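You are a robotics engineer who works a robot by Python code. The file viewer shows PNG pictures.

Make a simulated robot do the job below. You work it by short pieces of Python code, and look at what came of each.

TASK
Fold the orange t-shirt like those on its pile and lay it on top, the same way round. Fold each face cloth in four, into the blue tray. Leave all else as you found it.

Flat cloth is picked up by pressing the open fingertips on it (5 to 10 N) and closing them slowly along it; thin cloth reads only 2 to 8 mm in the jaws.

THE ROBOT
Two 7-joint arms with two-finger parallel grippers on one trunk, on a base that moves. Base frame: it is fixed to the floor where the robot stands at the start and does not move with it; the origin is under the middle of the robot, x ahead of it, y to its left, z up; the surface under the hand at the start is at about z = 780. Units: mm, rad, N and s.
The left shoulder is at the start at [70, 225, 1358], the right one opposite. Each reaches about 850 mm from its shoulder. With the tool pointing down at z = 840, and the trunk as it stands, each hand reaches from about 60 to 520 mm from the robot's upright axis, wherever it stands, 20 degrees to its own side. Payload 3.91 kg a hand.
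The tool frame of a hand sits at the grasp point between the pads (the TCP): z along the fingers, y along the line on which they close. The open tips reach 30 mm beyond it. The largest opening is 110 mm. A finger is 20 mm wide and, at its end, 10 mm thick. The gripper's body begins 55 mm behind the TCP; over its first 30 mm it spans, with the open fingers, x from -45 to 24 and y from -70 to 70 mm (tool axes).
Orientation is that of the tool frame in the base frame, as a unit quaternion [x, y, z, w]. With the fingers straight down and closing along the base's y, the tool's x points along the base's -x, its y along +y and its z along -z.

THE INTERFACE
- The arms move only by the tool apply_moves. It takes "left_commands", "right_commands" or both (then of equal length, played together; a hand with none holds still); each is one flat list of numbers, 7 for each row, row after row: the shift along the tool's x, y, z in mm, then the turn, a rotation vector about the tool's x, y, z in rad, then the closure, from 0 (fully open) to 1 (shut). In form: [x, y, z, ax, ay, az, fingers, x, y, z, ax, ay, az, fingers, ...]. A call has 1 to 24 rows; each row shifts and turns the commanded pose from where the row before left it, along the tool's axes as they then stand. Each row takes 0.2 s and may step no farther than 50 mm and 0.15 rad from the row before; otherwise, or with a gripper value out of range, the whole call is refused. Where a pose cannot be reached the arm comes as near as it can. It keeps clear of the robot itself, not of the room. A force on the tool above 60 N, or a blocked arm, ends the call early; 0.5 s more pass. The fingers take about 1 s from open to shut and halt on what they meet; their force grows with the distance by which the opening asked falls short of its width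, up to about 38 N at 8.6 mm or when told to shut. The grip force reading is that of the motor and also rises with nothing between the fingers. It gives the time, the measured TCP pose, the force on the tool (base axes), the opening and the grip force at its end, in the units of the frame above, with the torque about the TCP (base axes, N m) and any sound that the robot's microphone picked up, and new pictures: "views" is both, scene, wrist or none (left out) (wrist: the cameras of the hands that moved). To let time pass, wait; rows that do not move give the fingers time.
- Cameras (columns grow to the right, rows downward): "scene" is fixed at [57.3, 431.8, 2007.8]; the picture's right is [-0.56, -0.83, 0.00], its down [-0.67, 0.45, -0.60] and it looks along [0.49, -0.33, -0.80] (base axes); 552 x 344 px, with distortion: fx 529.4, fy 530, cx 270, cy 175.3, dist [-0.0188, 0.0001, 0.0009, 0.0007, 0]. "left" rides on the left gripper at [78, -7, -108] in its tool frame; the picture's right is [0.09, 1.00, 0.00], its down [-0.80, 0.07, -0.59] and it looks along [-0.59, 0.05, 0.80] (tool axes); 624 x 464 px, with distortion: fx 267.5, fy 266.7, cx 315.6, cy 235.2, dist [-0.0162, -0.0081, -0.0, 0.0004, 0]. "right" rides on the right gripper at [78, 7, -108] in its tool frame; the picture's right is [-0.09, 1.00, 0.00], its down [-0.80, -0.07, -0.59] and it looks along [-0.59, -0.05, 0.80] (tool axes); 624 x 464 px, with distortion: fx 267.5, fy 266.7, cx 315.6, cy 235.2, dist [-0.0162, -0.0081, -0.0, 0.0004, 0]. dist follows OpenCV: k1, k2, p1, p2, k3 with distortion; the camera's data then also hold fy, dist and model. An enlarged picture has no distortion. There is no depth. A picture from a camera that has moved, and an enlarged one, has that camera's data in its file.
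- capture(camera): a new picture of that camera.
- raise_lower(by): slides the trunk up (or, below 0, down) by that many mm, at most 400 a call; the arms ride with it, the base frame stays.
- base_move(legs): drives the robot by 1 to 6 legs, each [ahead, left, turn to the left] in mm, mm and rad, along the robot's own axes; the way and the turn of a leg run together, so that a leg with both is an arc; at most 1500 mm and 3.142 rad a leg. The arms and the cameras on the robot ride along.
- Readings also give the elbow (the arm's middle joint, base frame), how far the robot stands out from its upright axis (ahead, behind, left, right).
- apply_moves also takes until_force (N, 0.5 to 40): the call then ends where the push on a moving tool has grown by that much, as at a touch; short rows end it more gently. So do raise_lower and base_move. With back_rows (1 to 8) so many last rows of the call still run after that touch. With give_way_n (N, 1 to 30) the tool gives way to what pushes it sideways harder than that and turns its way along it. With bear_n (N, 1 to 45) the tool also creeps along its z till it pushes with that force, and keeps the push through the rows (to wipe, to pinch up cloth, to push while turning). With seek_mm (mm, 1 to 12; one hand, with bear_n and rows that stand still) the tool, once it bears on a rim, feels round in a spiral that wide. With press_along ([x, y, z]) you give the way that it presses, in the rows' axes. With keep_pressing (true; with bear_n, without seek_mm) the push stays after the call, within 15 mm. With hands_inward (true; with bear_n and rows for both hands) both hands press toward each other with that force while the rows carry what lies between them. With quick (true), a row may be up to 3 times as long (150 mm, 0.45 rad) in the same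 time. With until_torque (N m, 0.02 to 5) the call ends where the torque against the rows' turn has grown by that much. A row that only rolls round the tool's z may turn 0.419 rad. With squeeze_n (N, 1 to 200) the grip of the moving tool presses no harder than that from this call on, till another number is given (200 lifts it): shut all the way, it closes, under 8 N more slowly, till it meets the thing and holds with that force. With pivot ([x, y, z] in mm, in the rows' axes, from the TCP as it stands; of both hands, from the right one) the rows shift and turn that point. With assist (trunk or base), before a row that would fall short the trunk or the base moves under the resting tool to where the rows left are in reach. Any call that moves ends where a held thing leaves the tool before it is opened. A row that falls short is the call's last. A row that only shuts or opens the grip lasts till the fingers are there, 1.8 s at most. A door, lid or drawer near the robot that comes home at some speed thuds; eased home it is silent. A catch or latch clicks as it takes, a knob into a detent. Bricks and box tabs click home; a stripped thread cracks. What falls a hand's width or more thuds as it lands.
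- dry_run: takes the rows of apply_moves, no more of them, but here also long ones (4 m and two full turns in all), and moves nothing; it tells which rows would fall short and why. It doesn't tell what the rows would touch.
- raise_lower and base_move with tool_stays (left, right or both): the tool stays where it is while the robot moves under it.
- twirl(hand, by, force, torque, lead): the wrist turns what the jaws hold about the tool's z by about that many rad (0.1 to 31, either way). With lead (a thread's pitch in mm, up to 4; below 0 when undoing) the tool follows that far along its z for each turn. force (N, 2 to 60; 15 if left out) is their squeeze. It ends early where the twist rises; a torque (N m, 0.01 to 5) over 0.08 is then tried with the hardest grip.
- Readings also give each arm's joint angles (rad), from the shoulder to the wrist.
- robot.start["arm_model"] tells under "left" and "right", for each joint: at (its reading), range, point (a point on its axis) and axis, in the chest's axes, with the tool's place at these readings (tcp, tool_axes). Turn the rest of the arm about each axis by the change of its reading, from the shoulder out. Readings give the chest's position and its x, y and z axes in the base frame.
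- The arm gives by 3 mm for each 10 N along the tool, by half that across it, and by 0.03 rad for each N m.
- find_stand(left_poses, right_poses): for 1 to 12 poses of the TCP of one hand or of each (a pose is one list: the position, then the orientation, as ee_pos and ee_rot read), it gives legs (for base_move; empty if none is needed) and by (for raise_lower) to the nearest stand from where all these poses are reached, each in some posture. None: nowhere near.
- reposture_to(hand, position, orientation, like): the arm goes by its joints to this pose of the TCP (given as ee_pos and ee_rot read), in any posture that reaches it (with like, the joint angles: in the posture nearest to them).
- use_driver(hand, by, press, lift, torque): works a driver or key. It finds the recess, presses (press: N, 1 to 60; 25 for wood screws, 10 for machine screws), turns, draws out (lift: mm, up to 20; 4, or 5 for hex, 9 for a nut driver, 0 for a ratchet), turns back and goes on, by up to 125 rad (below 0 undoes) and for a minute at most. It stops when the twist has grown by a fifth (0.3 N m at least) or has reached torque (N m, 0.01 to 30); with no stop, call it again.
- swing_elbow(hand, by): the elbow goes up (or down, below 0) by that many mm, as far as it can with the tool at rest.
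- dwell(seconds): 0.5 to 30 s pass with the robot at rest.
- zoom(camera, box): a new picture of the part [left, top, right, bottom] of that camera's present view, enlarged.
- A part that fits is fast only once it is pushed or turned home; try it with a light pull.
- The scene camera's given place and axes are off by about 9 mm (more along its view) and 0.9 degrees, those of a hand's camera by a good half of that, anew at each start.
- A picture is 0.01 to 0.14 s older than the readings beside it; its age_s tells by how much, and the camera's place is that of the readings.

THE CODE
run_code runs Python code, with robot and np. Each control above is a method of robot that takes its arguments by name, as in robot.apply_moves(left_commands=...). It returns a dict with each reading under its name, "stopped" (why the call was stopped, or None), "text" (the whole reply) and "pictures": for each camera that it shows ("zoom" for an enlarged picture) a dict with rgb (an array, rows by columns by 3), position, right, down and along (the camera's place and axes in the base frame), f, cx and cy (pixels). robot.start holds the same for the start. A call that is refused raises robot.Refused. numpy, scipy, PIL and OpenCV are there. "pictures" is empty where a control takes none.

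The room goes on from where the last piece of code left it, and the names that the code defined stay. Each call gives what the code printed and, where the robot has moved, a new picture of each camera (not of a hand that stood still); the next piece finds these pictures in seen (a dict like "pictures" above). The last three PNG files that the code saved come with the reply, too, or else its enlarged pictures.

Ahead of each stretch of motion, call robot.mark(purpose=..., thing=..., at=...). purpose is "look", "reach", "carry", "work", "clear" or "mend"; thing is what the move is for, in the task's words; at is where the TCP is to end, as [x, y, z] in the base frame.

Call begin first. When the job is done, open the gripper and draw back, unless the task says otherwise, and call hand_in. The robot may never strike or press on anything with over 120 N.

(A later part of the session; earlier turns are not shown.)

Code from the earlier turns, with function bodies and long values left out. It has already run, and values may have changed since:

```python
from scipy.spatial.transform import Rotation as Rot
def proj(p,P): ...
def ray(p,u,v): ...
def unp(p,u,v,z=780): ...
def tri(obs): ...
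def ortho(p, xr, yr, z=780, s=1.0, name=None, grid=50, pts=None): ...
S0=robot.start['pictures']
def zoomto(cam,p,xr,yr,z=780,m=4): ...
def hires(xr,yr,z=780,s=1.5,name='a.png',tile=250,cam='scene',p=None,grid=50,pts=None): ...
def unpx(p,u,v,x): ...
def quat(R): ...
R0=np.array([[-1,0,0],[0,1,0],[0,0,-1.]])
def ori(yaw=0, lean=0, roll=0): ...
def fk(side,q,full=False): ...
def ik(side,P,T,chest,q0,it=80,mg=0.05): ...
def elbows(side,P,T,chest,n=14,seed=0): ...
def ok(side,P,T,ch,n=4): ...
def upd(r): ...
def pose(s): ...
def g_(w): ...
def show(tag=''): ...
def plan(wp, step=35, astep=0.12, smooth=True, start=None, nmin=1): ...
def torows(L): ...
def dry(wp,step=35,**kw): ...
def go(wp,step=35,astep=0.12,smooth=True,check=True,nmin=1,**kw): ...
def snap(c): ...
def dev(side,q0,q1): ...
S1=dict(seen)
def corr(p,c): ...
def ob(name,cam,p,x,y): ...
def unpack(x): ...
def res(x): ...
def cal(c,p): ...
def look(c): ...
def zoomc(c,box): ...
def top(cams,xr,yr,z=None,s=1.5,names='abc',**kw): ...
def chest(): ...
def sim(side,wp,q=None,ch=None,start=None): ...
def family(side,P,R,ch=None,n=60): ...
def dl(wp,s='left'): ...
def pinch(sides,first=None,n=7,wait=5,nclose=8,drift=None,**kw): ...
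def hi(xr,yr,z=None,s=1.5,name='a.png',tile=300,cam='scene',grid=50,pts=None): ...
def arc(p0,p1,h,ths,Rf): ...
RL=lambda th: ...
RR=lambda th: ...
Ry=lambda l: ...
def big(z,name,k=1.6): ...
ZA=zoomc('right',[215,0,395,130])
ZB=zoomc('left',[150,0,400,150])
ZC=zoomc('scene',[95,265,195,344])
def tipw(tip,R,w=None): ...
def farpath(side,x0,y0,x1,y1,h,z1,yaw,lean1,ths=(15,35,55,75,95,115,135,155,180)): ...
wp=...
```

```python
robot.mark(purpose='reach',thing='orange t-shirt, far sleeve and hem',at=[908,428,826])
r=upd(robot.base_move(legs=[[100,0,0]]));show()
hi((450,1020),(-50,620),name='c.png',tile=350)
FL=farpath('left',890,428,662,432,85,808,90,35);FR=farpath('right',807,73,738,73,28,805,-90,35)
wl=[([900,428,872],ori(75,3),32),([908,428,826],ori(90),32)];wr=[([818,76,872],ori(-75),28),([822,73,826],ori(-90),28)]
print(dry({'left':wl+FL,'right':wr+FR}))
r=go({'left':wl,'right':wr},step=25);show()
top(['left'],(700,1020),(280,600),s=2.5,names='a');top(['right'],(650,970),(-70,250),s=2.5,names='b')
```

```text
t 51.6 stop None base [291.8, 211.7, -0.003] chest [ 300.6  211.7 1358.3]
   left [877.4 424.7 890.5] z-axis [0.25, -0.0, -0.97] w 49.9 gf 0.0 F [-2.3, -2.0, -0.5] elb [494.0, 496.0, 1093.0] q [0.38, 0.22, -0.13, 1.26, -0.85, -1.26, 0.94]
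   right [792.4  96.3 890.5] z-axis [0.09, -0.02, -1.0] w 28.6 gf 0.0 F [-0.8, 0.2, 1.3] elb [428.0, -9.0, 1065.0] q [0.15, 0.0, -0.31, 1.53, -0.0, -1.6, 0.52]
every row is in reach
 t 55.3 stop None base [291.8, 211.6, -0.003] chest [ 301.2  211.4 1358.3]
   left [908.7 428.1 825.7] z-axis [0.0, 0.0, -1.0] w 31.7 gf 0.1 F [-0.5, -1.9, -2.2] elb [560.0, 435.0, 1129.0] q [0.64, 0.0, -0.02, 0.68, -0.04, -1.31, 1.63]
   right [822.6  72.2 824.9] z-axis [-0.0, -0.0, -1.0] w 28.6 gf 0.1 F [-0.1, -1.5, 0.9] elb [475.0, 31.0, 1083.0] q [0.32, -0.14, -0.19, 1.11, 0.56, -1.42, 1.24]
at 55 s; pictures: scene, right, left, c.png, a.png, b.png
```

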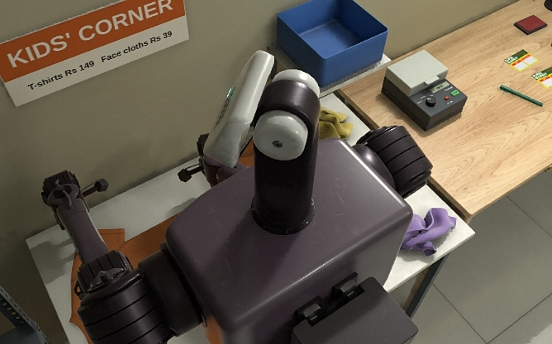

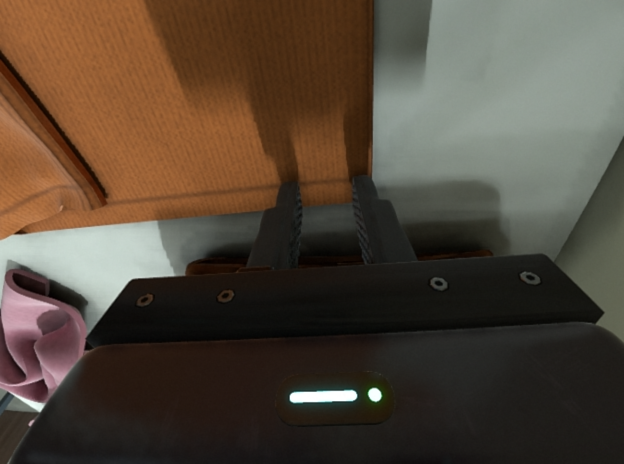

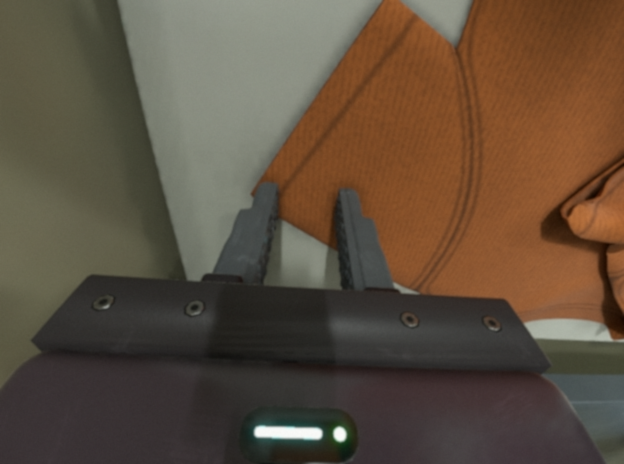

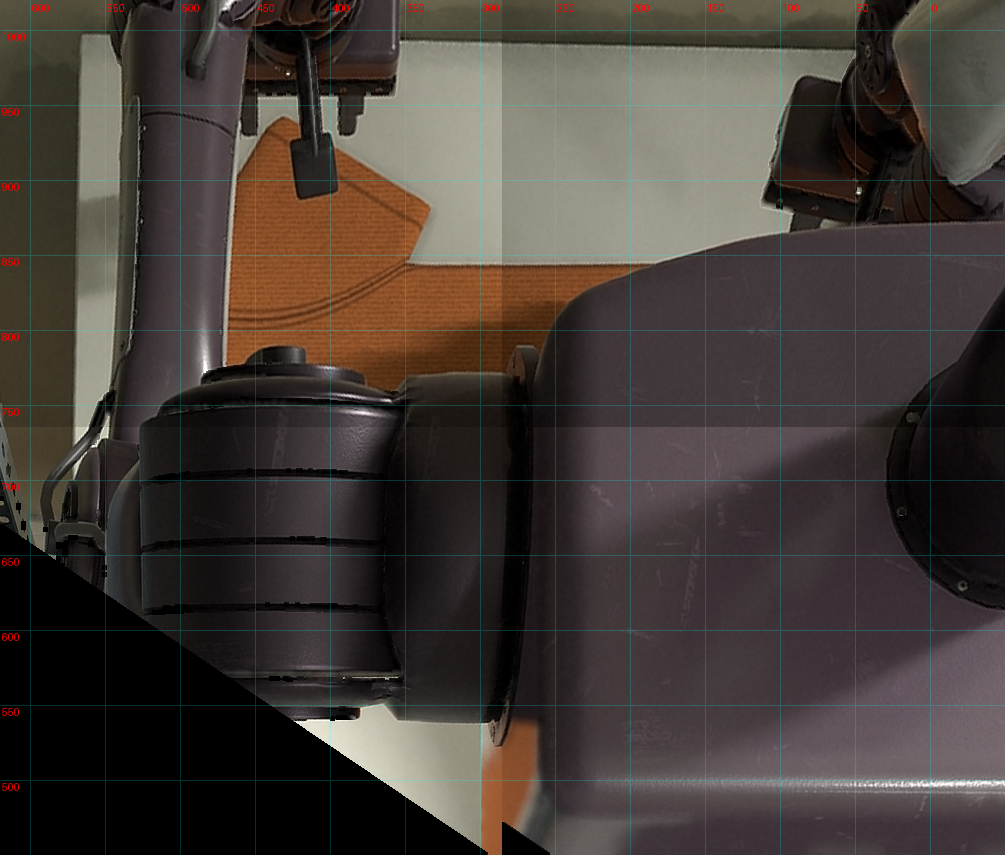

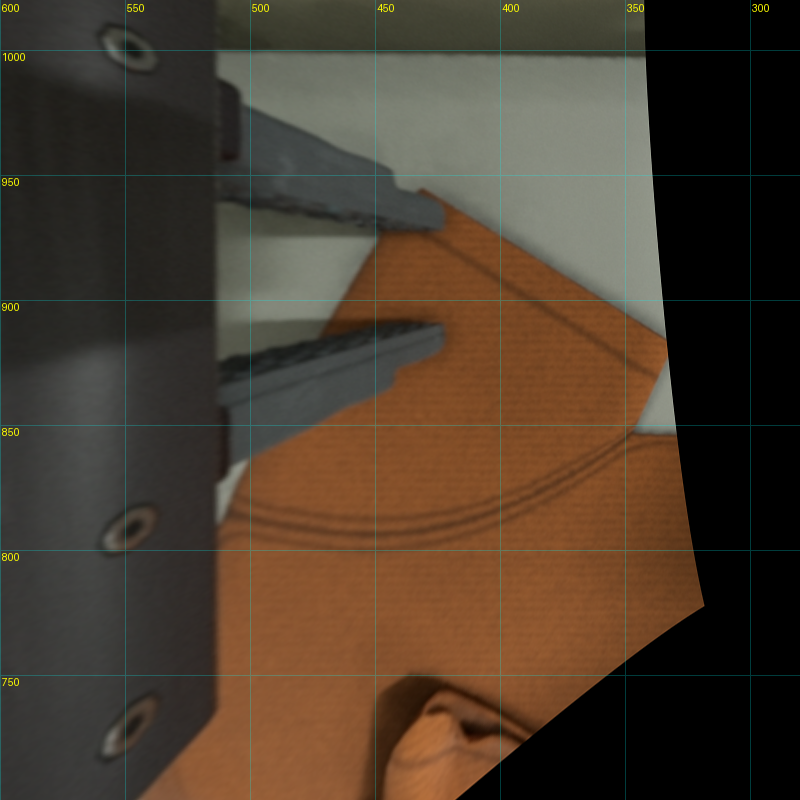

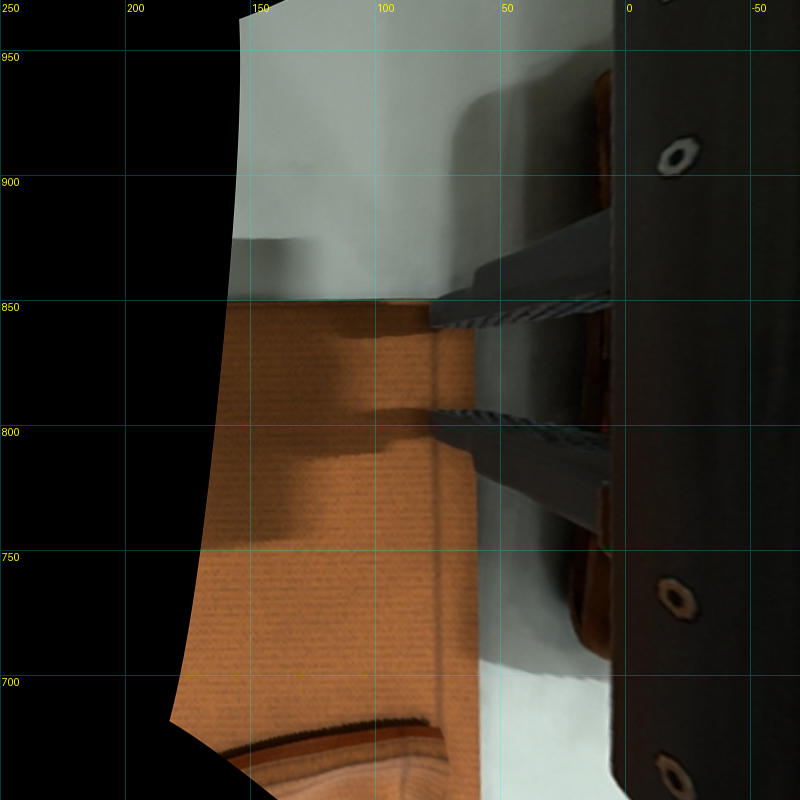

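```python
robot.mark(purpose='reach',thing='orange t-shirt, far sleeve and hem',at=[893,428,812])
r=pinch(['left','right'],first={'left':[1,0,-9],'right':[3,2,-8]},drift={'left':[-16,0,0],'right':[-14,0,0]},wait=3,nclose=5,n=6);show()
big(zoomc('left',[200,100,420,300]),'a.png',1.2);big(zoomc('right',[220,100,440,300]),'b.png',1.2)
```

```text
t 57.7 stop None base [291.8, 211.6, -0.003] chest [ 299.1  211.  1358.4]
   left [895.7 427.5 812. ] z-axis [0.01, 0.0, -1.0] w 2.3 gf 37.9 F [-0.6, 0.6, 9.2] elb [550.0, 435.0, 1120.0] q [0.59, 0.0, -0.02, 0.71, -0.04, -1.28, 1.62]
   right [812.5  74.3 813.2] z-axis [0.0, 0.0, -1.0] w 2.3 gf 35.9 F [0.9, -0.6, 4.1] elb [468.0, 35.0, 1081.0] q [0.29, -0.16, -0.18, 1.1, 0.55, -1.39, 1.24]
at 58 s; pictures: scene, right, left, a.png, b.png
```

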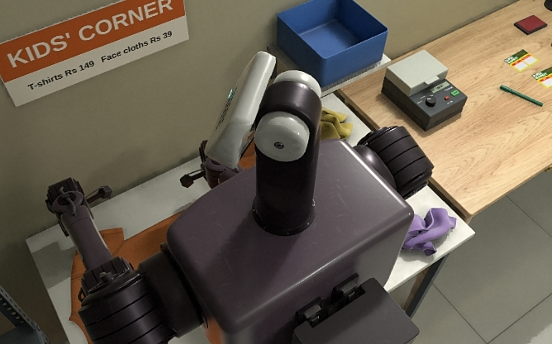

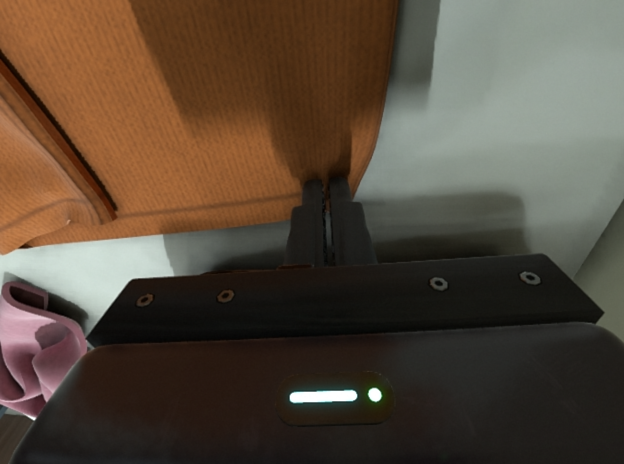

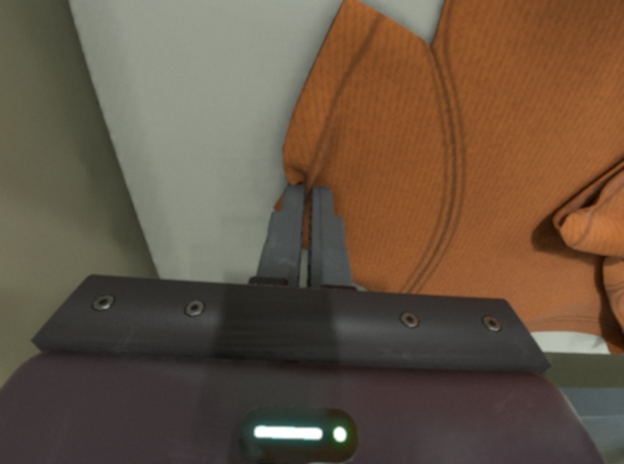

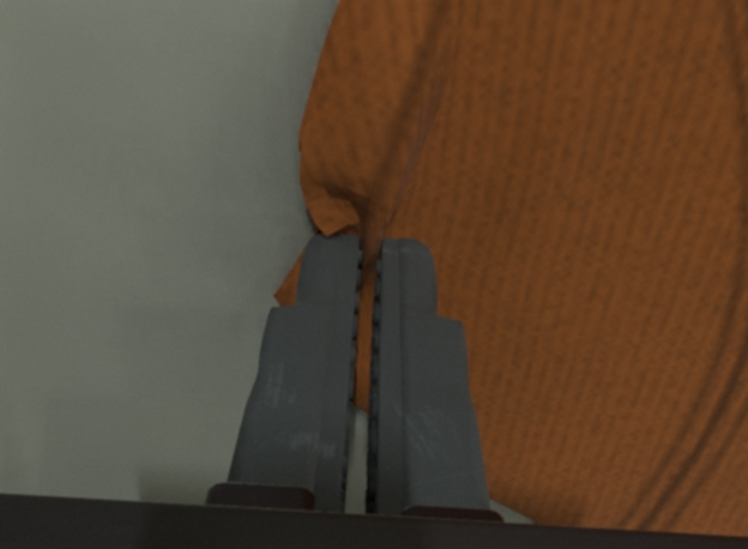

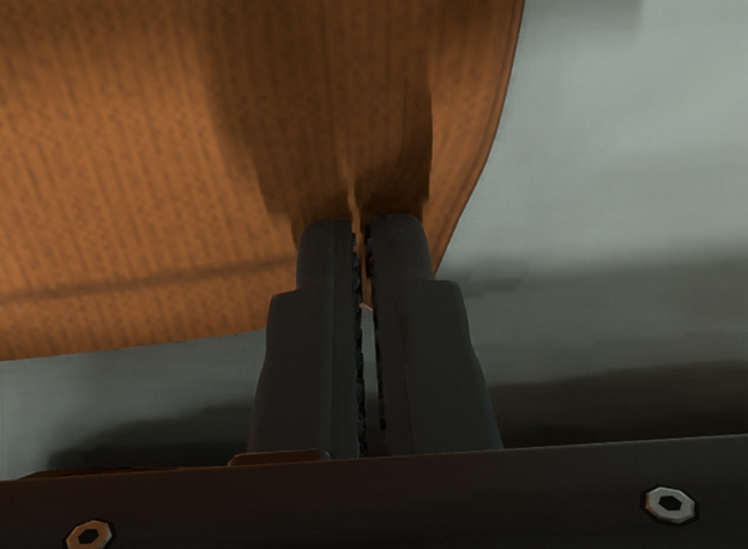

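```python
robot.mark(purpose='work',thing='orange t-shirt, fold far side in',at=[650,434,835])
FL=farpath('left',895.7,427.5,668,436,85,812,90,35);FR=farpath('right',812.5,74.3,742,72,30,808,-90,35)
r=go({'left':FL[:-1],'right':FR[:-1]},step=18,astep=.1);show()
top(['left'],(560,900),(280,620),s=2.4,names='a',z=792);top(['right'],(560,900),(-50,290),s=2.4,names='b',z=792)
```

```text
t 61.7 stop None base [291.8, 211.6, -0.003] chest [ 297.   211.6 1358.2]
   left [661.7 435.7 870.6] z-axis [0.48, 0.0, -0.88] w 2.1 gf 38.2 F [-1.5, -2.1, -2.4] elb [215.0, 451.0, 1099.0] q [-0.6, 0.05, -0.02, 2.05, -0.01, -0.96, 1.64]
   right [729.7  71.7 842.7] z-axis [0.48, -0.0, -0.88] w 2.1 gf 35.7 F [-0.8, -0.2, 1.4] elb [289.0, 33.0, 1071.0] q [-0.32, -0.14, -0.22, 1.76, 0.43, -0.91, 1.26]
at 62 s; pictures: scene, right, left, a.png, b.png
```

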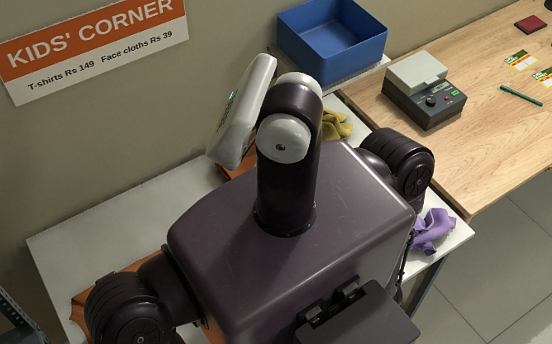

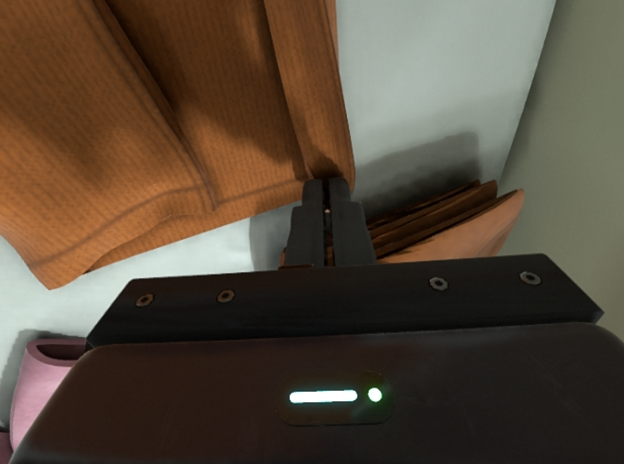

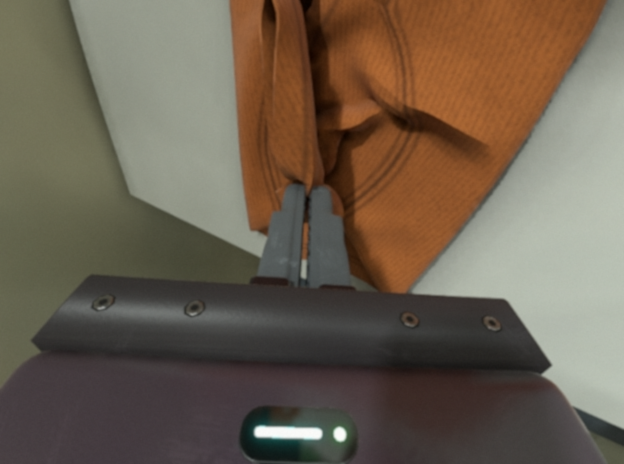

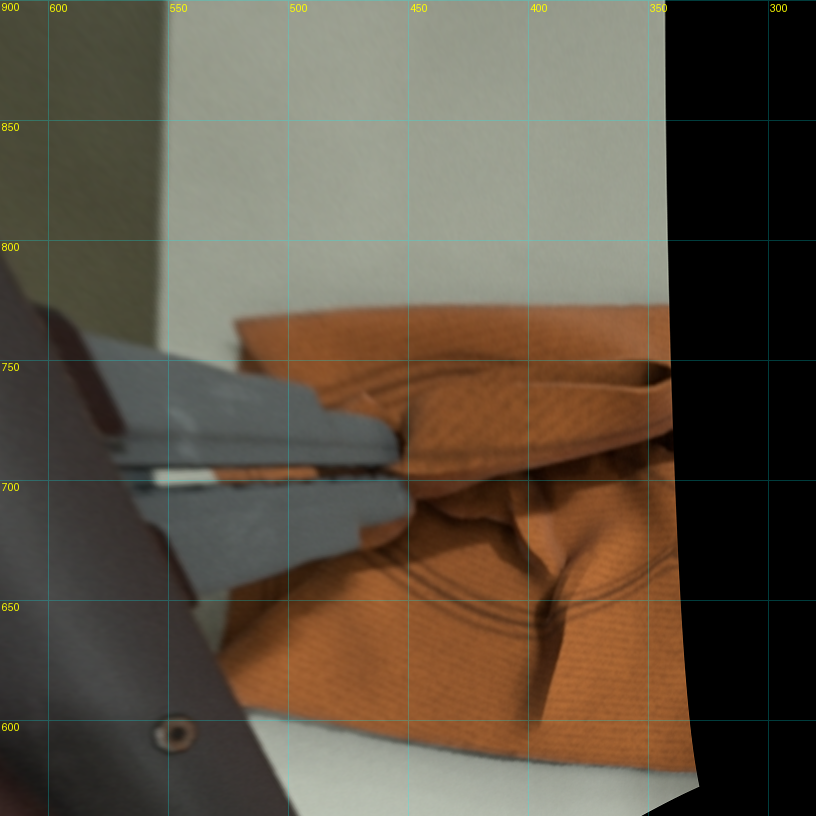

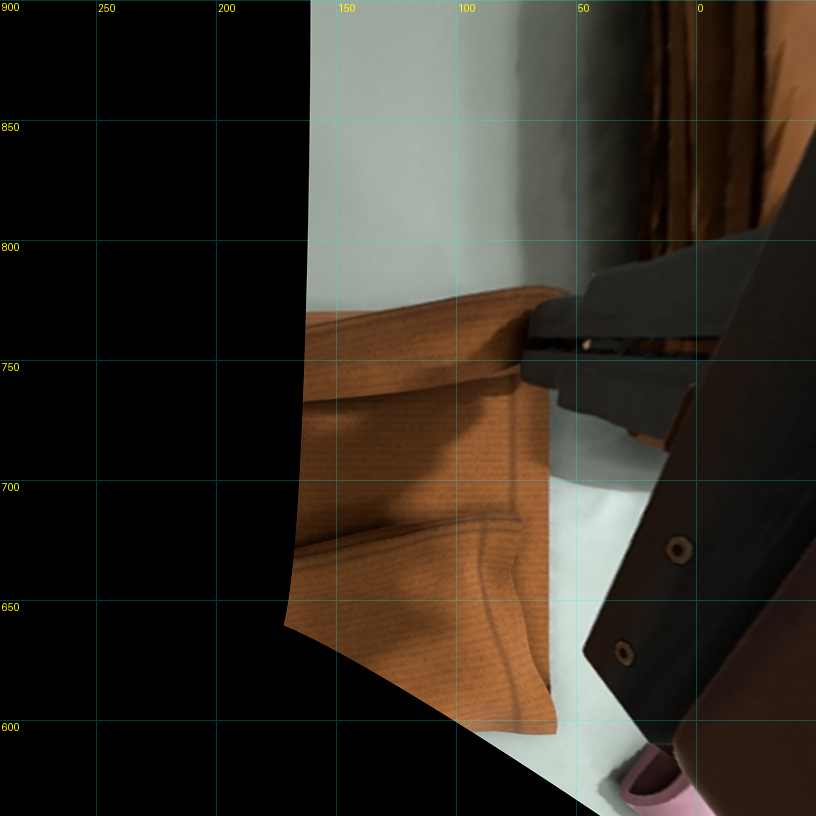

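```python
def RLf(l): return Ry(l)@ori(90)
def RRf(l): return Ry(l)@ori(-90)
wp={'left':[tipw([660,437,818],RLf(35)),tipw([658,437,816],RLf(35),6),tipw([652,437,816],RLf(30),26),tipw([625,437,812],RLf(20),30),tipw([585,437,808],RLf(15),30),tipw([570,435,870],RLf(12),30)],
'right':[tipw([737,72,806],RRf(35)),tipw([736,72,805],RRf(35),6),tipw([732,72,805],RRf(30),24),tipw([712,74,802],RRf(20),26),tipw([680,76,801],RRf(15),26),tipw([670,85,870],RRf(10),30)]}
print(dry(wp,step=12))
r=go({s:w[:1] for s,w in wp.items()},step=12)
robot.mark(purpose='clear',thing='orange t-shirt',at=[565,435,900])
r=go({s:w[1:] for s,w in wp.items()},step=12,astep=.05);show()
top(['left'],(520,860),(280,620),s=2.4,names='a',z=792);top(['right'],(520,860),(-50,290),s=2.4,names='b',z=792)
```

```text
every row is in reach
 t 67.3 stop None base [291.8, 211.6, -0.003] chest [ 296.7  211.  1358. ]
   left [563.3 434.4 899.1] z-axis [0.21, 0.0, -0.98] w 30.4 gf 0.1 F [1.8, -1.7, -1.6] elb [165.0, 444.0, 1135.0] q [-0.8, 0.02, 0.01, 2.29, -0.06, -1.28, 1.65]
   right [665.6  84.2 899.4] z-axis [0.18, 0.0, -0.98] w 31.2 gf 0.2 F [-0.4, -0.7, 0.0] elb [326.0, -66.0, 1064.0] q [-0.18, 0.21, -0.6, 1.96, 0.85, -1.52, 1.35]
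at 67 s; pictures: scene, right, left, a.png, b.png
```

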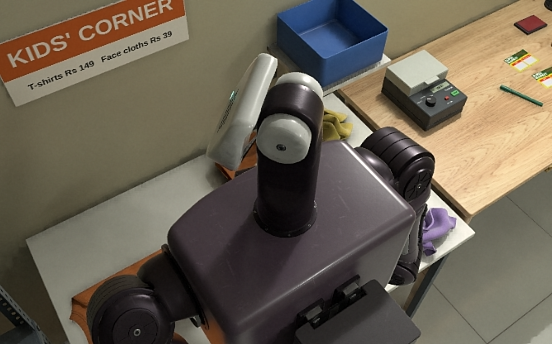

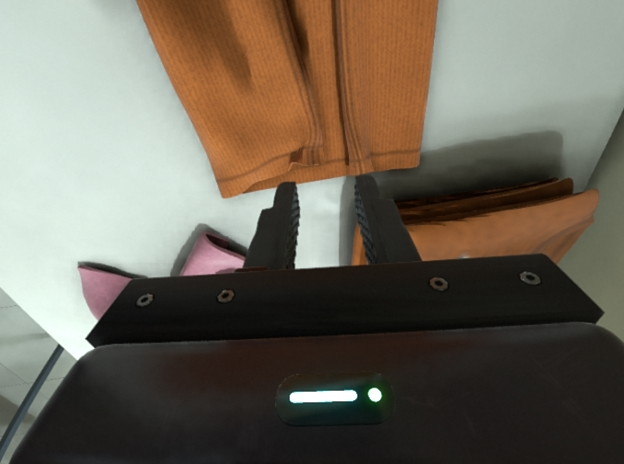

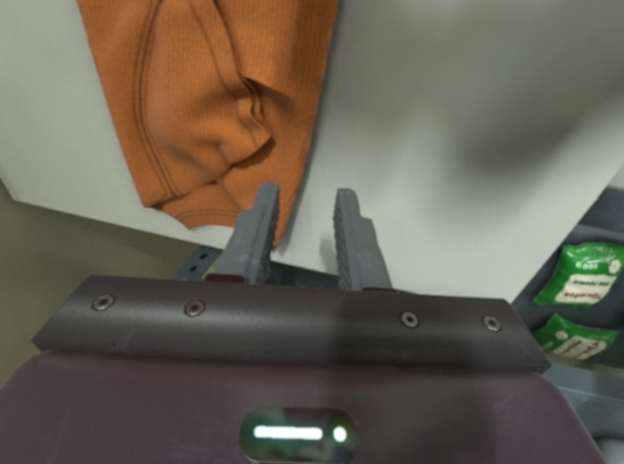

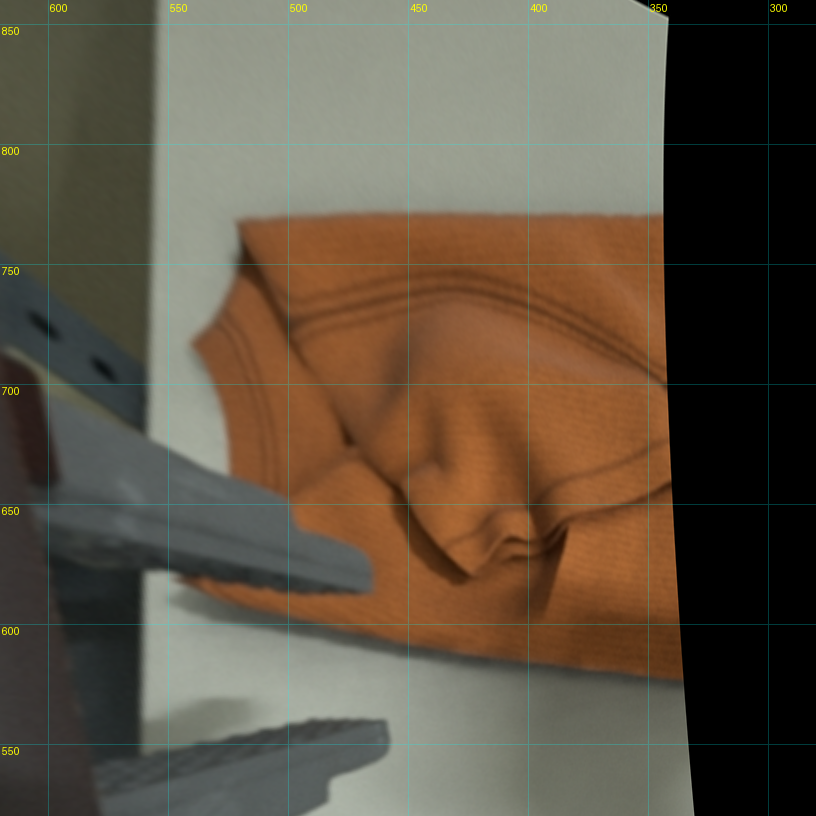

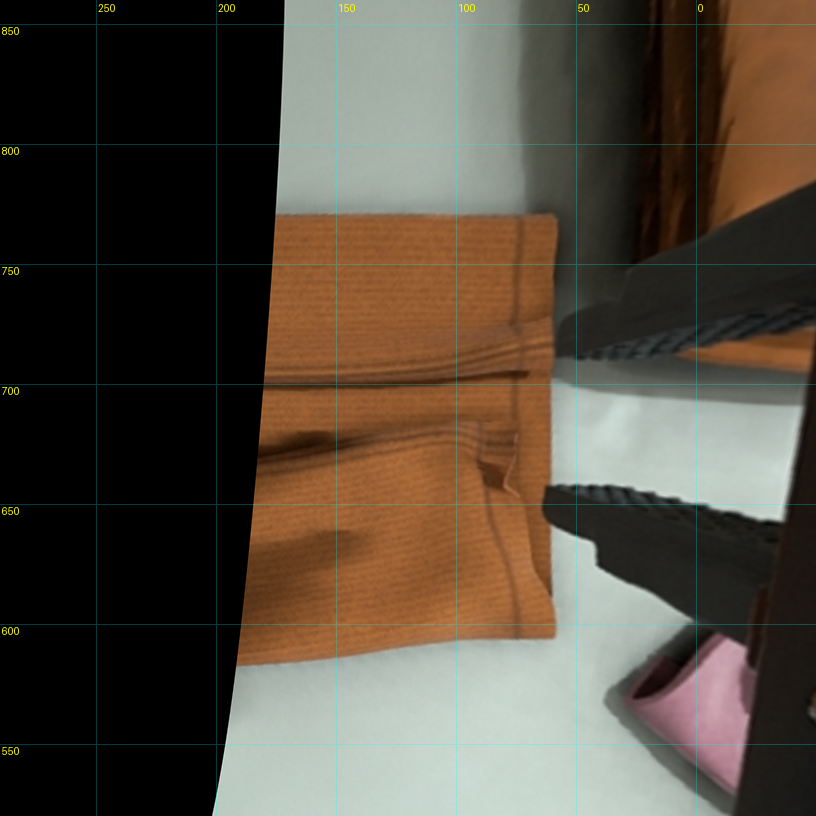

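```python
SC0=cal('scene',S0['scene'])
ZP=zoomc('right',[380,130,624,290]);big(ZP,'a.png',1.6)
ortho(cal('right',S1['right']),(650,1000),(-250,100),z=828,s=2,name='b.png')
ortho(SC0,(650,1000),(-250,100),z=828,s=2,name='c.png')
```

```text
at 67 s; pictures: a.png, b.png, c.png
```

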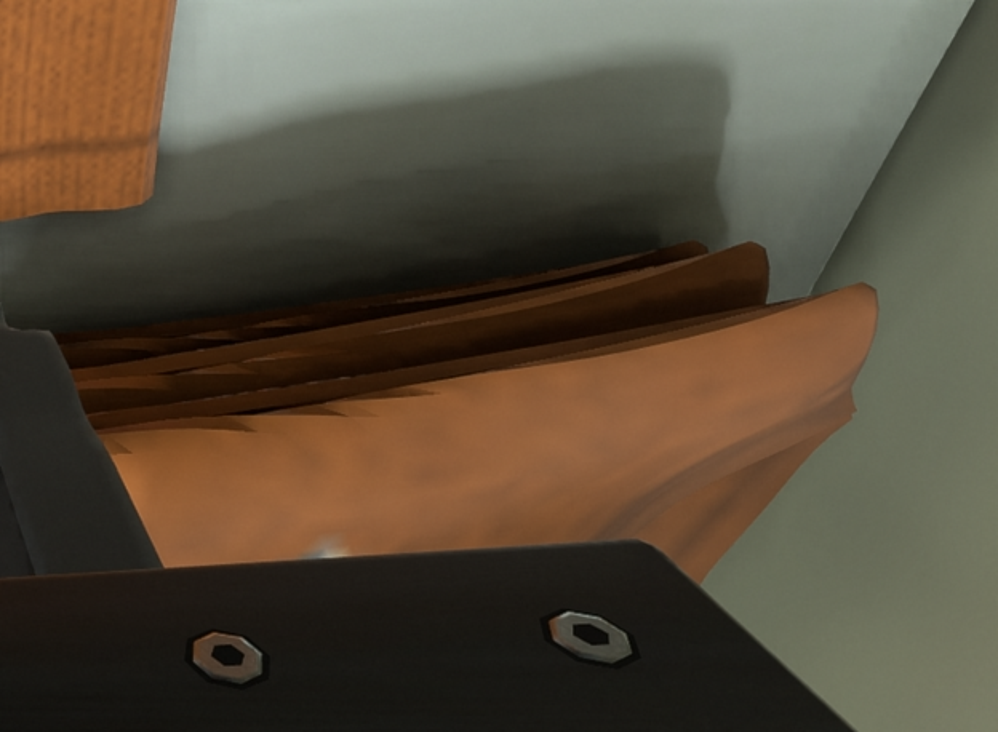

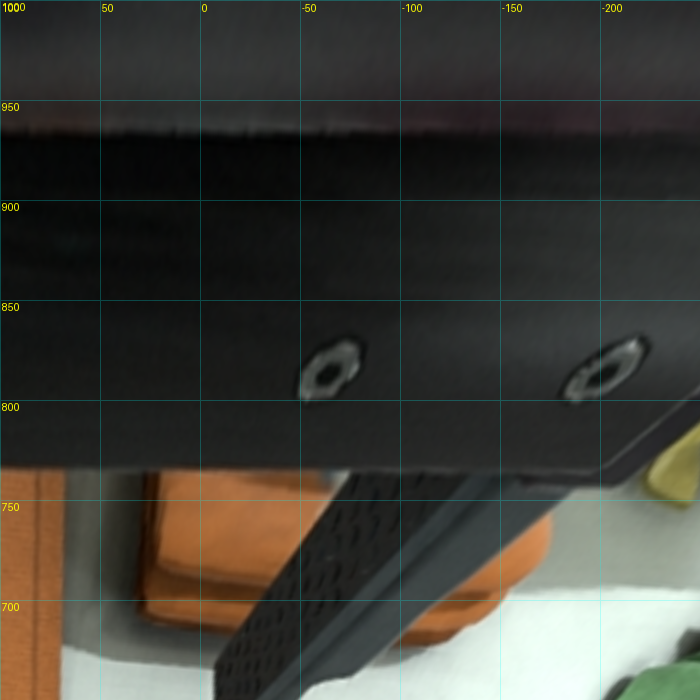

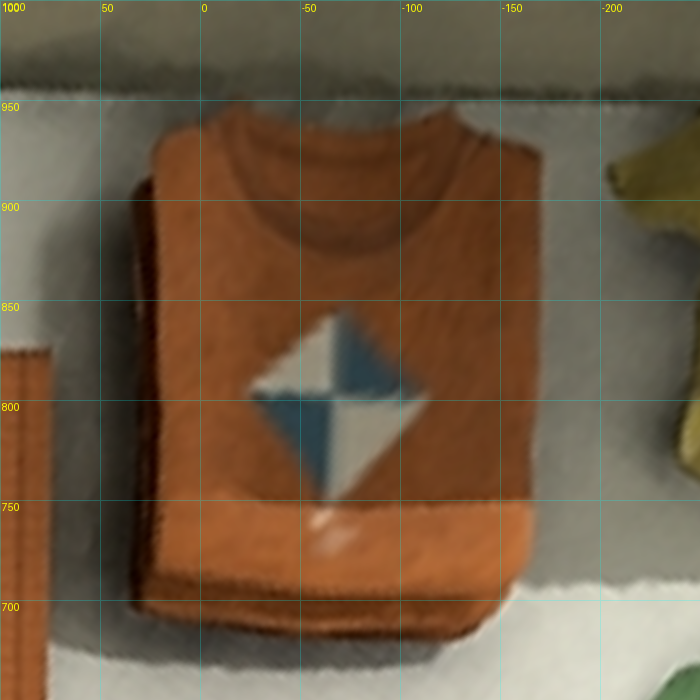

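```python
L0=cal('left',S0['left']);L1=cal('left',S1['left'])
def yz(p,uv):
    a,b=[ray(p,*q) for q in uv];n=np.cross(a,b);return n,np.array(p['position'])
big(L0,'a.png',1.6);big(L1,'b.png',1.6)
def RH(roll,lean=0): return ori(0,lean,roll)
HF=[tipw([670,106,805],RH(0)),tipw([670,125,838],RH(-8)),tipw([670,180,865],RH(-20)),tipw([670,260,880],RH(-30)),tipw([670,350,875],RH(-30)),tipw([670,430,848],RH(-22)),tipw([670,482,818],RH(-15))]
wl=[([600,330,905],ori(60,10),32),([660,130,885],ori(10,3),32),([670,86,828],ori(),32)]
wr=[([640,0,935],ori(-70,8),50),([590,-150,965],ori(-40,8),60),([575,-190,975],ori(-35,8),60)]
print(dry({'left':wl,'right':wr}));print(dry({'left':wl+HF,'right':wr+[(None,None,None)]*len(HF)}))
for p,q,e,el in sim('left',wl+HF)[::6]: print(p,np.round(q,2).tolist(),round(e),el)
```

```text
left hand would fall short: row 14, 15 (row 14: the arm would meet the robot's body; short by 11.0 mm and 0.035 rad; the last pose is in reach with the trunk moved by -350.0 mm; with assist the robot looks for a place from which the rows are in reach)
right hand would fall short: row 13, 14, 15 (row 13: the arm would meet the robot's body; short by 19.0 mm and 0.052 rad; another posture of the arm reaches the last pose; with assist the robot looks for a place from which the rows are in reach)
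left hand would fall short: row 12, 13, 15 (row 12: the arm would meet the robot's body; short by 37.0 mm and 0.087 rad; another posture of the arm reaches the last pose; with assist the robot looks for a place from which the rows are in reach)
right hand would fall short: row 11, 12, 13, 14, 15, 16, 17, 18, 19, 20, 21, 22, 23, 24 (row 11: the arm would meet the robot's body; short by 19.0 mm and 0.07 rad; another posture of the arm reaches the last pose; with assist the robot looks for a place from which the rows are in reach)
[563.3 434.4 899.1] [-0.78, 0.02, 0.01, 2.28, -0.07, -1.28, 1.64] 0 [ 166.2  439.  1131.9]
[593.2 350.4 904.8] [-0.35, 0.41, -0.52, 2.14, -0.03, -1.62, 1.81] 0 [ 284.5  543.8 1090.4]
[621.7 262.1 903. ] [-0.11, 0.24, -0.7, 1.94, -0.18, -1.71, 1.66] 0 [ 347.1  492.  1064.3]
[648.4 173.3 893.9] [0.04, 0.02, -0.75, 1.68, -0.31, -1.68, 1.45] 0 [ 391.4  426.6 1059.5]
[666.6 101.4 854.5] [0.2, -0.15, -0.79, 1.3, -0.39, -1.53, 1.28] 0 [ 435.5  374.  1073. ]
[670.  124.1 862. ] [0.1, -0.14, -0.61, 1.42, -0.54, -1.5, 1.16] 0 [ 408.9  380.8 1066.3]
[670.  204.7 896.5] [-0.18, -0.37, -0.03, 1.72, -0.85, -1.55, 0.81] 0 [ 334.   325.7 1079.6]
[670.  293.5 905.7] [-0.16, -0.39, -0.03, 1.82, 0.9, -1.75, -0.92] 0 [ 339.5  320.  1081.4]
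[670.  382.2 898. ] [-0.11, -0.3, 0.17, 1.82, 0.84, -1.85, -1.02] 0 [ 353.2  348.3 1070.6]
[670.  464.7 863.6] [-0.07, -0.21, 0.28, 1.72, 0.81, -1.75, -1.1] 0 [ 363.1  376.5 1063.6]
at 67 s; pictures: scene, a.png, b.png
```

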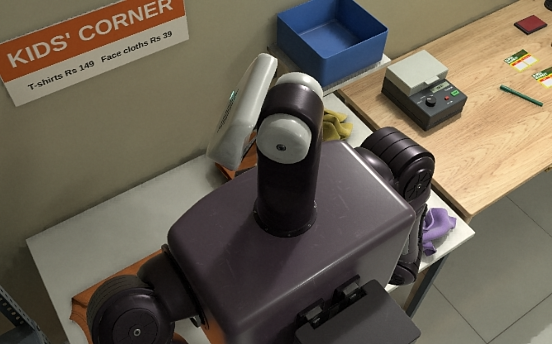

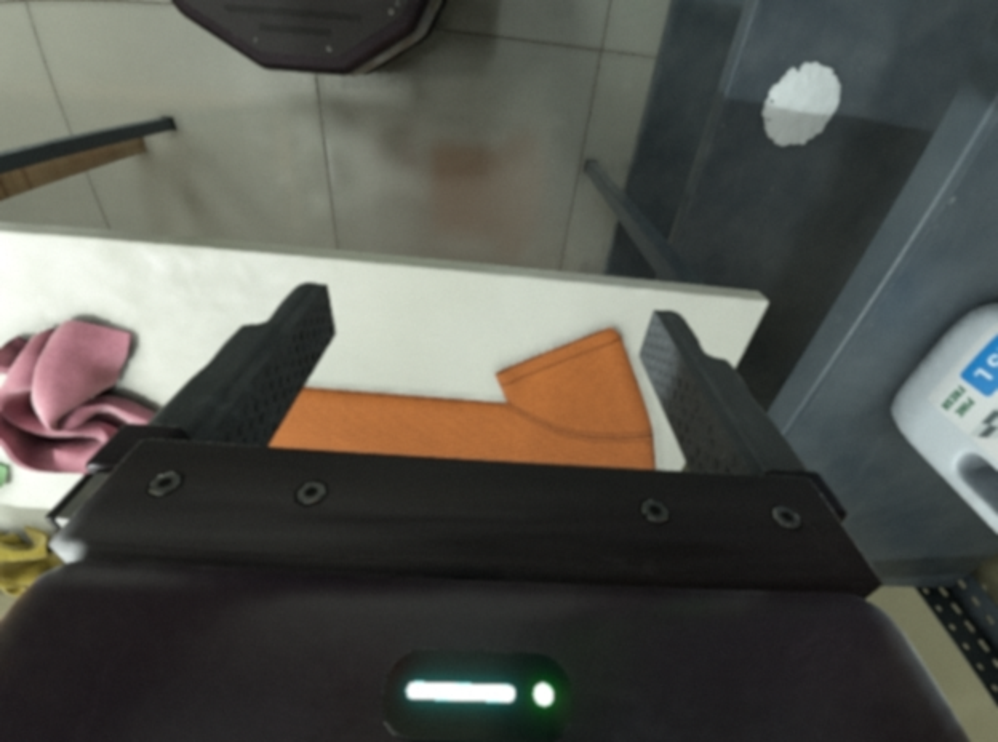

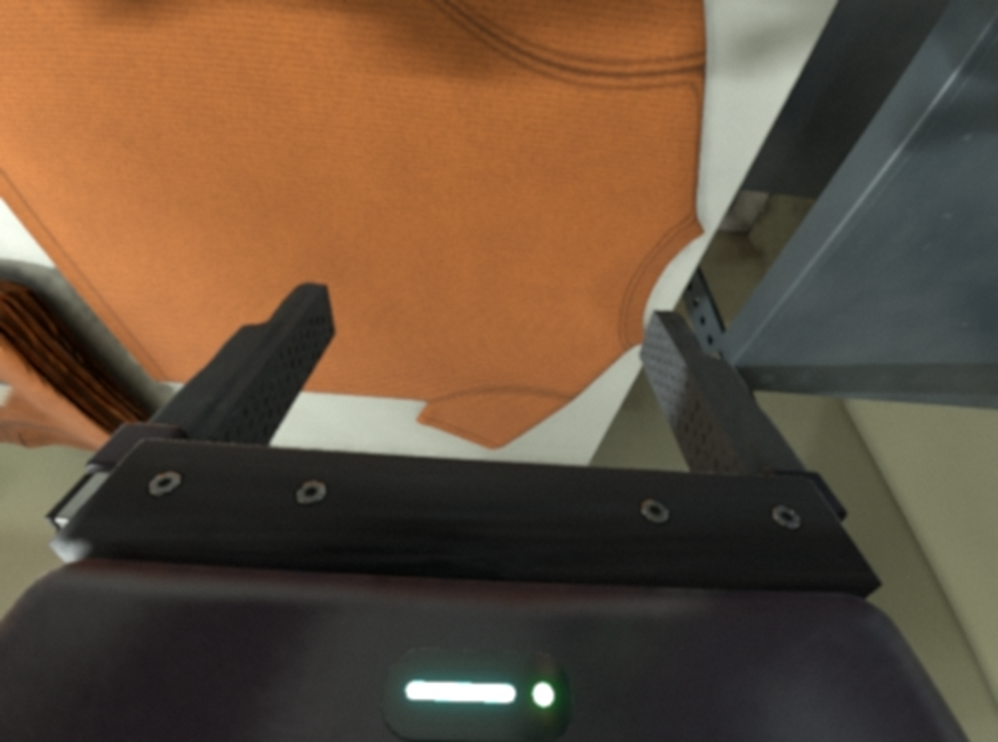

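```python
n0,c0=yz(L0,[(985/1.6,95/1.6),(770/1.6,430/1.6)]);n1,c1=yz(L1,[(998/1.6,20/1.6),(735/1.6,360/1.6)])
A=np.array([n0[1:],n1[1:]]);b=np.array([n0@c0-n0[0]*500,n1@c1-n1[0]*500]);print('rack shelf edge y,z',np.linalg.solve(A,b))
def RH(roll,lean=0,yaw=0): return ori(0,0,roll)@Ry(lean)@ori(yaw)@R0.T@R0 if False else Rot.from_euler('x',roll,degrees=True).as_matrix()@Ry(lean)@ori(yaw)
def HFp(l=8): return [tipw([670,106,805],RH(0)),tipw([670,125,838],RH(-5,l/2)),tipw([670,180,865],RH(-12,l)),tipw([670,260,880],RH(-18,l)),tipw([670,350,875],RH(-18,l)),tipw([670,430,848],RH(-16,l/2)),tipw([670,482,818],RH(-15))]
for bx,by in ((300,120),(300,70),(240,120),(240,70),(200,120),(200,70),(200,20)):
    d=np.array([bx-297,by-211,0]);p,R=pose('left')
    o=sim('left',[([660,130,885],ori(20,5),32),([670,86,812],ori(),32)]+HFp(),ch=[bx,by,1358],start={'left':(p+d,R,0)})
    Q=np.array([a[1] for a in o]);print(bx,by,'err',round(max(a[2] for a in o)),'min',np.round(Q.min(0),2).tolist(),'max',np.round(Q.max(0),2).tolist(),'end',np.round(Q[-1],2).tolist())
```

```text
rack shelf edge y,z [875.5 554.6]
300 120 err 0 min [-0.79, -0.4, -0.68, 1.37, -0.93, -1.73, -1.0] max [0.11, 0.27, 0.65, 2.28, 0.44, -1.28, 1.69] end [0.06, -0.16, 0.65, 1.6, 0.37, -1.72, -1.0]
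300 70 err 0 min [-0.79, -0.4, -0.56, 1.48, -0.91, -1.77, -1.06] max [0.13, 0.22, 0.75, 2.28, 0.42, -1.28, 1.65] end [0.13, -0.07, 0.75, 1.49, 0.32, -1.73, -1.06]
240 120 err 0 min [-0.79, -0.4, -0.6, 1.16, -0.98, -1.7, -0.56] max [0.26, 0.2, 0.71, 2.28, -0.04, -1.28, 1.67] end [0.21, -0.11, 0.71, 1.42, -0.11, -1.68, -0.56]
240 70 err 0 min [-0.79, -0.4, -0.5, 1.27, -0.97, -1.74, -0.63] max [0.27, 0.15, 0.79, 2.28, -0.06, -1.28, 1.64] end [0.27, -0.01, 0.79, 1.31, -0.12, -1.68, -0.63]
200 120 err 0 min [-0.79, -0.38, -0.57, 0.98, -1.09, -1.73, 0.25] max [0.39, 0.16, 0.87, 2.28, -0.05, -1.28, 1.66] end [0.37, 0.05, 0.8, 1.12, -1.0, -1.62, 0.25]
200 70 err 0 min [-0.79, -0.38, -0.47, 1.0, -1.05, -1.76, 0.12] max [0.41, 0.16, 0.96, 2.28, -0.07, -1.28, 1.64] end [0.41, 0.16, 0.83, 1.0, -0.92, -1.59, 0.12]
200 20 err 0 min [-0.79, -0.36, -0.36, 0.84, -1.04, -1.78, 0.01] max [0.46, 0.29, 1.04, 2.28, -0.07, -1.28, 1.64] end [0.46, 0.29, 0.83, 0.84, -0.85, -1.54, 0.01]
at 67 s; pictures: none, as the robot has not moved
```

```python
z=zoomc('scene',[0,240,120,344]);print('rack corner',tri([(z,165,285),(L1,735/1.6,360/1.6)]),proj(SC0,unp(z,165,285)))
def HFp(l=8,ro=0,yaw=0): return [tipw([670,106,805],RH(0)),tipw([670,125,838],RH(0,l/2)),tipw([670,180,865],RH(0,l,yaw/2)),tipw([670,260,880],RH(0,l,yaw)),tipw([670,350,875],RH(0,l,yaw)),tipw([670,430,848],RH(ro/2,l/2,yaw)),tipw([670,482,818],RH(ro,0,yaw))]
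for bx,by in ((300,120),(300,70),(240,140),(240,100),(200,140),(200,100)):
  for ro in (0,-15):
    d=np.array([bx-297,by-211,0]);p,R=pose('left')
    o=sim('left',[([660,130,885],ori(20,5),32),([670,86,812],ori(),32)]+HFp(8,ro),ch=[bx,by,1358],start={'left':(p+d,R,0)})
    Q=np.array([a[1] for a in o]);print(bx,by,ro,'err',round(max(a[2] for a in o)),'min',np.round(Q.min(0),2).tolist(),'end',np.round(Q[-1],2).tolist())
```

```text
rack corner [720.  619.8 823.9] [ 36.4 325.7]
300 120 0 err 0 min [-0.79, -0.16, -0.68, 1.37, -0.85, -1.63, 0.24] end [-0.07, -0.05, 0.6, 1.66, -0.84, -1.57, 0.24]
300 120 -15 err 0 min [-0.79, -0.31, -0.68, 1.37, -0.87, -1.74, -0.12] end [0.19, -0.21, 1.01, 1.54, -0.84, -1.74, -0.12]
300 70 0 err 0 min [-0.79, -0.21, -0.56, 1.47, -0.88, -1.62, 0.14] end [-0.01, -0.0, 0.72, 1.57, -0.85, -1.57, 0.14]
300 70 -15 err 0 min [-0.79, -0.29, -0.56, 1.42, -0.89, -1.75, -0.19] end [0.25, -0.1, 1.09, 1.42, -0.84, -1.75, -0.19]
240 140 0 err 0 min [-0.79, -0.12, -0.64, 1.1, -0.89, -1.62, 0.42] end [0.07, 0.05, 0.46, 1.47, -0.88, -1.56, 0.42]
240 140 -15 err 0 min [-0.79, -0.19, -0.64, 1.1, -0.93, -1.69, 0.12] end [0.27, -0.11, 0.87, 1.35, -0.93, -1.69, 0.12]
240 100 0 err 0 min [-0.79, -0.1, -0.56, 1.21, -0.9, -1.62, 0.34] end [0.11, 0.09, 0.54, 1.42, -0.88, -1.55, 0.34]
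240 100 -15 err 0 min [-0.79, -0.17, -0.56, 1.21, -0.94, -1.69, 0.05] end [0.31, -0.03, 0.93, 1.27, -0.92, -1.69, 0.05]
200 140 0 err 0 min [-0.79, -0.17, -0.6, 0.91, -0.92, -1.61, 0.51] end [0.19, 0.12, 0.38, 1.31, -0.9, -1.52, 0.51]
200 140 -15 err 0 min [-0.79, -0.17, -0.6, 0.92, -0.99, -1.63, 0.26] end [0.35, 0.0, 0.78, 1.16, -0.98, -1.62, 0.26]
200 100 0 err 0 min [-0.79, -0.1, -0.53, 1.03, -0.93, -1.61, 0.42] end [0.22, 0.17, 0.44, 1.25, -0.9, -1.5, 0.42]
200 100 -15 err 0 min [-0.79, -0.1, -0.53, 1.04, -0.98, -1.63, 0.19] end [0.38, 0.09, 0.81, 1.08, -0.96, -1.61, 0.19]
at 67 s; pictures: 220_zoom.png
```

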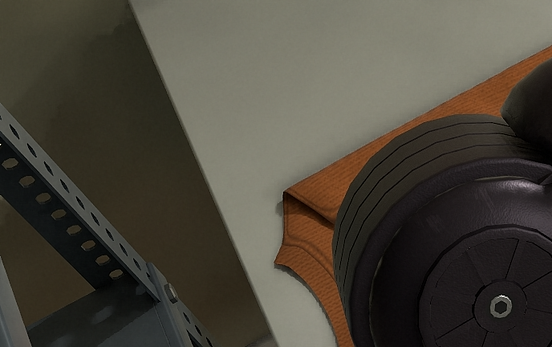

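```python
robot.mark(purpose='reach',thing='orange t-shirt, hem',at=[670,86,828])
r=upd(robot.base_move(legs=[[-55,-120,0]]));show()
wl=[([620,170,900],ori(35,8),32),([664,95,870],ori(5,2),32),([670,86,830],ori(),32)]
wr=[([600,-150,935],ori(-65,10),50),([590,-190,950],ori(-55,10),55),([585,-200,955],ori(-50,10),60)]
HF=HFp(8,0)
t=dry({'left':wl+HF,'right':wr+[(None,None,None)]*len(HF)});print(t)
if 'every row is in reach' in t:
    r=go({'left':wl,'right':wr},step=30);show()
    top(['left'],(540,860),(-50,270),s=2.5,names='a',z=790)
```

```text
t 69.2 stop None base [237.0, 93.6, -0.003] chest [ 241.6   91.  1358. ]
   left [508.6 315.1 899. ] z-axis [0.21, 0.0, -0.98] w 30.4 gf 0.0 F [-1.6, -1.0, -0.6] elb [111.0, 324.0, 1134.0] q [-0.8, 0.02, 0.01, 2.29, -0.06, -1.28, 1.65]
   right [610.7 -35.2 899.3] z-axis [0.18, 0.0, -0.98] w 31.2 gf 0.0 F [-1.0, -0.1, -0.9] elb [272.0, -185.0, 1064.0] q [-0.18, 0.21, -0.6, 1.96, 0.85, -1.52, 1.34]
every row is in reach
 t 73.1 stop None base [237.0, 93.6, -0.003] chest [ 243.7   90.1 1358. ]
   left [670.2  86.6 830.5] z-axis [0.0, 0.0, -1.0] w 30.4 gf 0.1 F [0.6, -0.1, -1.5] elb [380.0, 289.0, 1067.0] q [0.17, -0.06, -0.52, 1.32, -0.45, -1.5, 0.97]
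   right [ 585.3 -198.8  954.5] z-axis [0.11, -0.13, -0.99] w 59.8 gf 0.1 F [-1.1, 0.4, -1.2] elb [220.0, -221.0, 1085.0] q [-0.39, 0.3, -0.12, 2.2, 0.6, -1.72, 0.52]
at 73 s; pictures: scene, right, left, a.png
```

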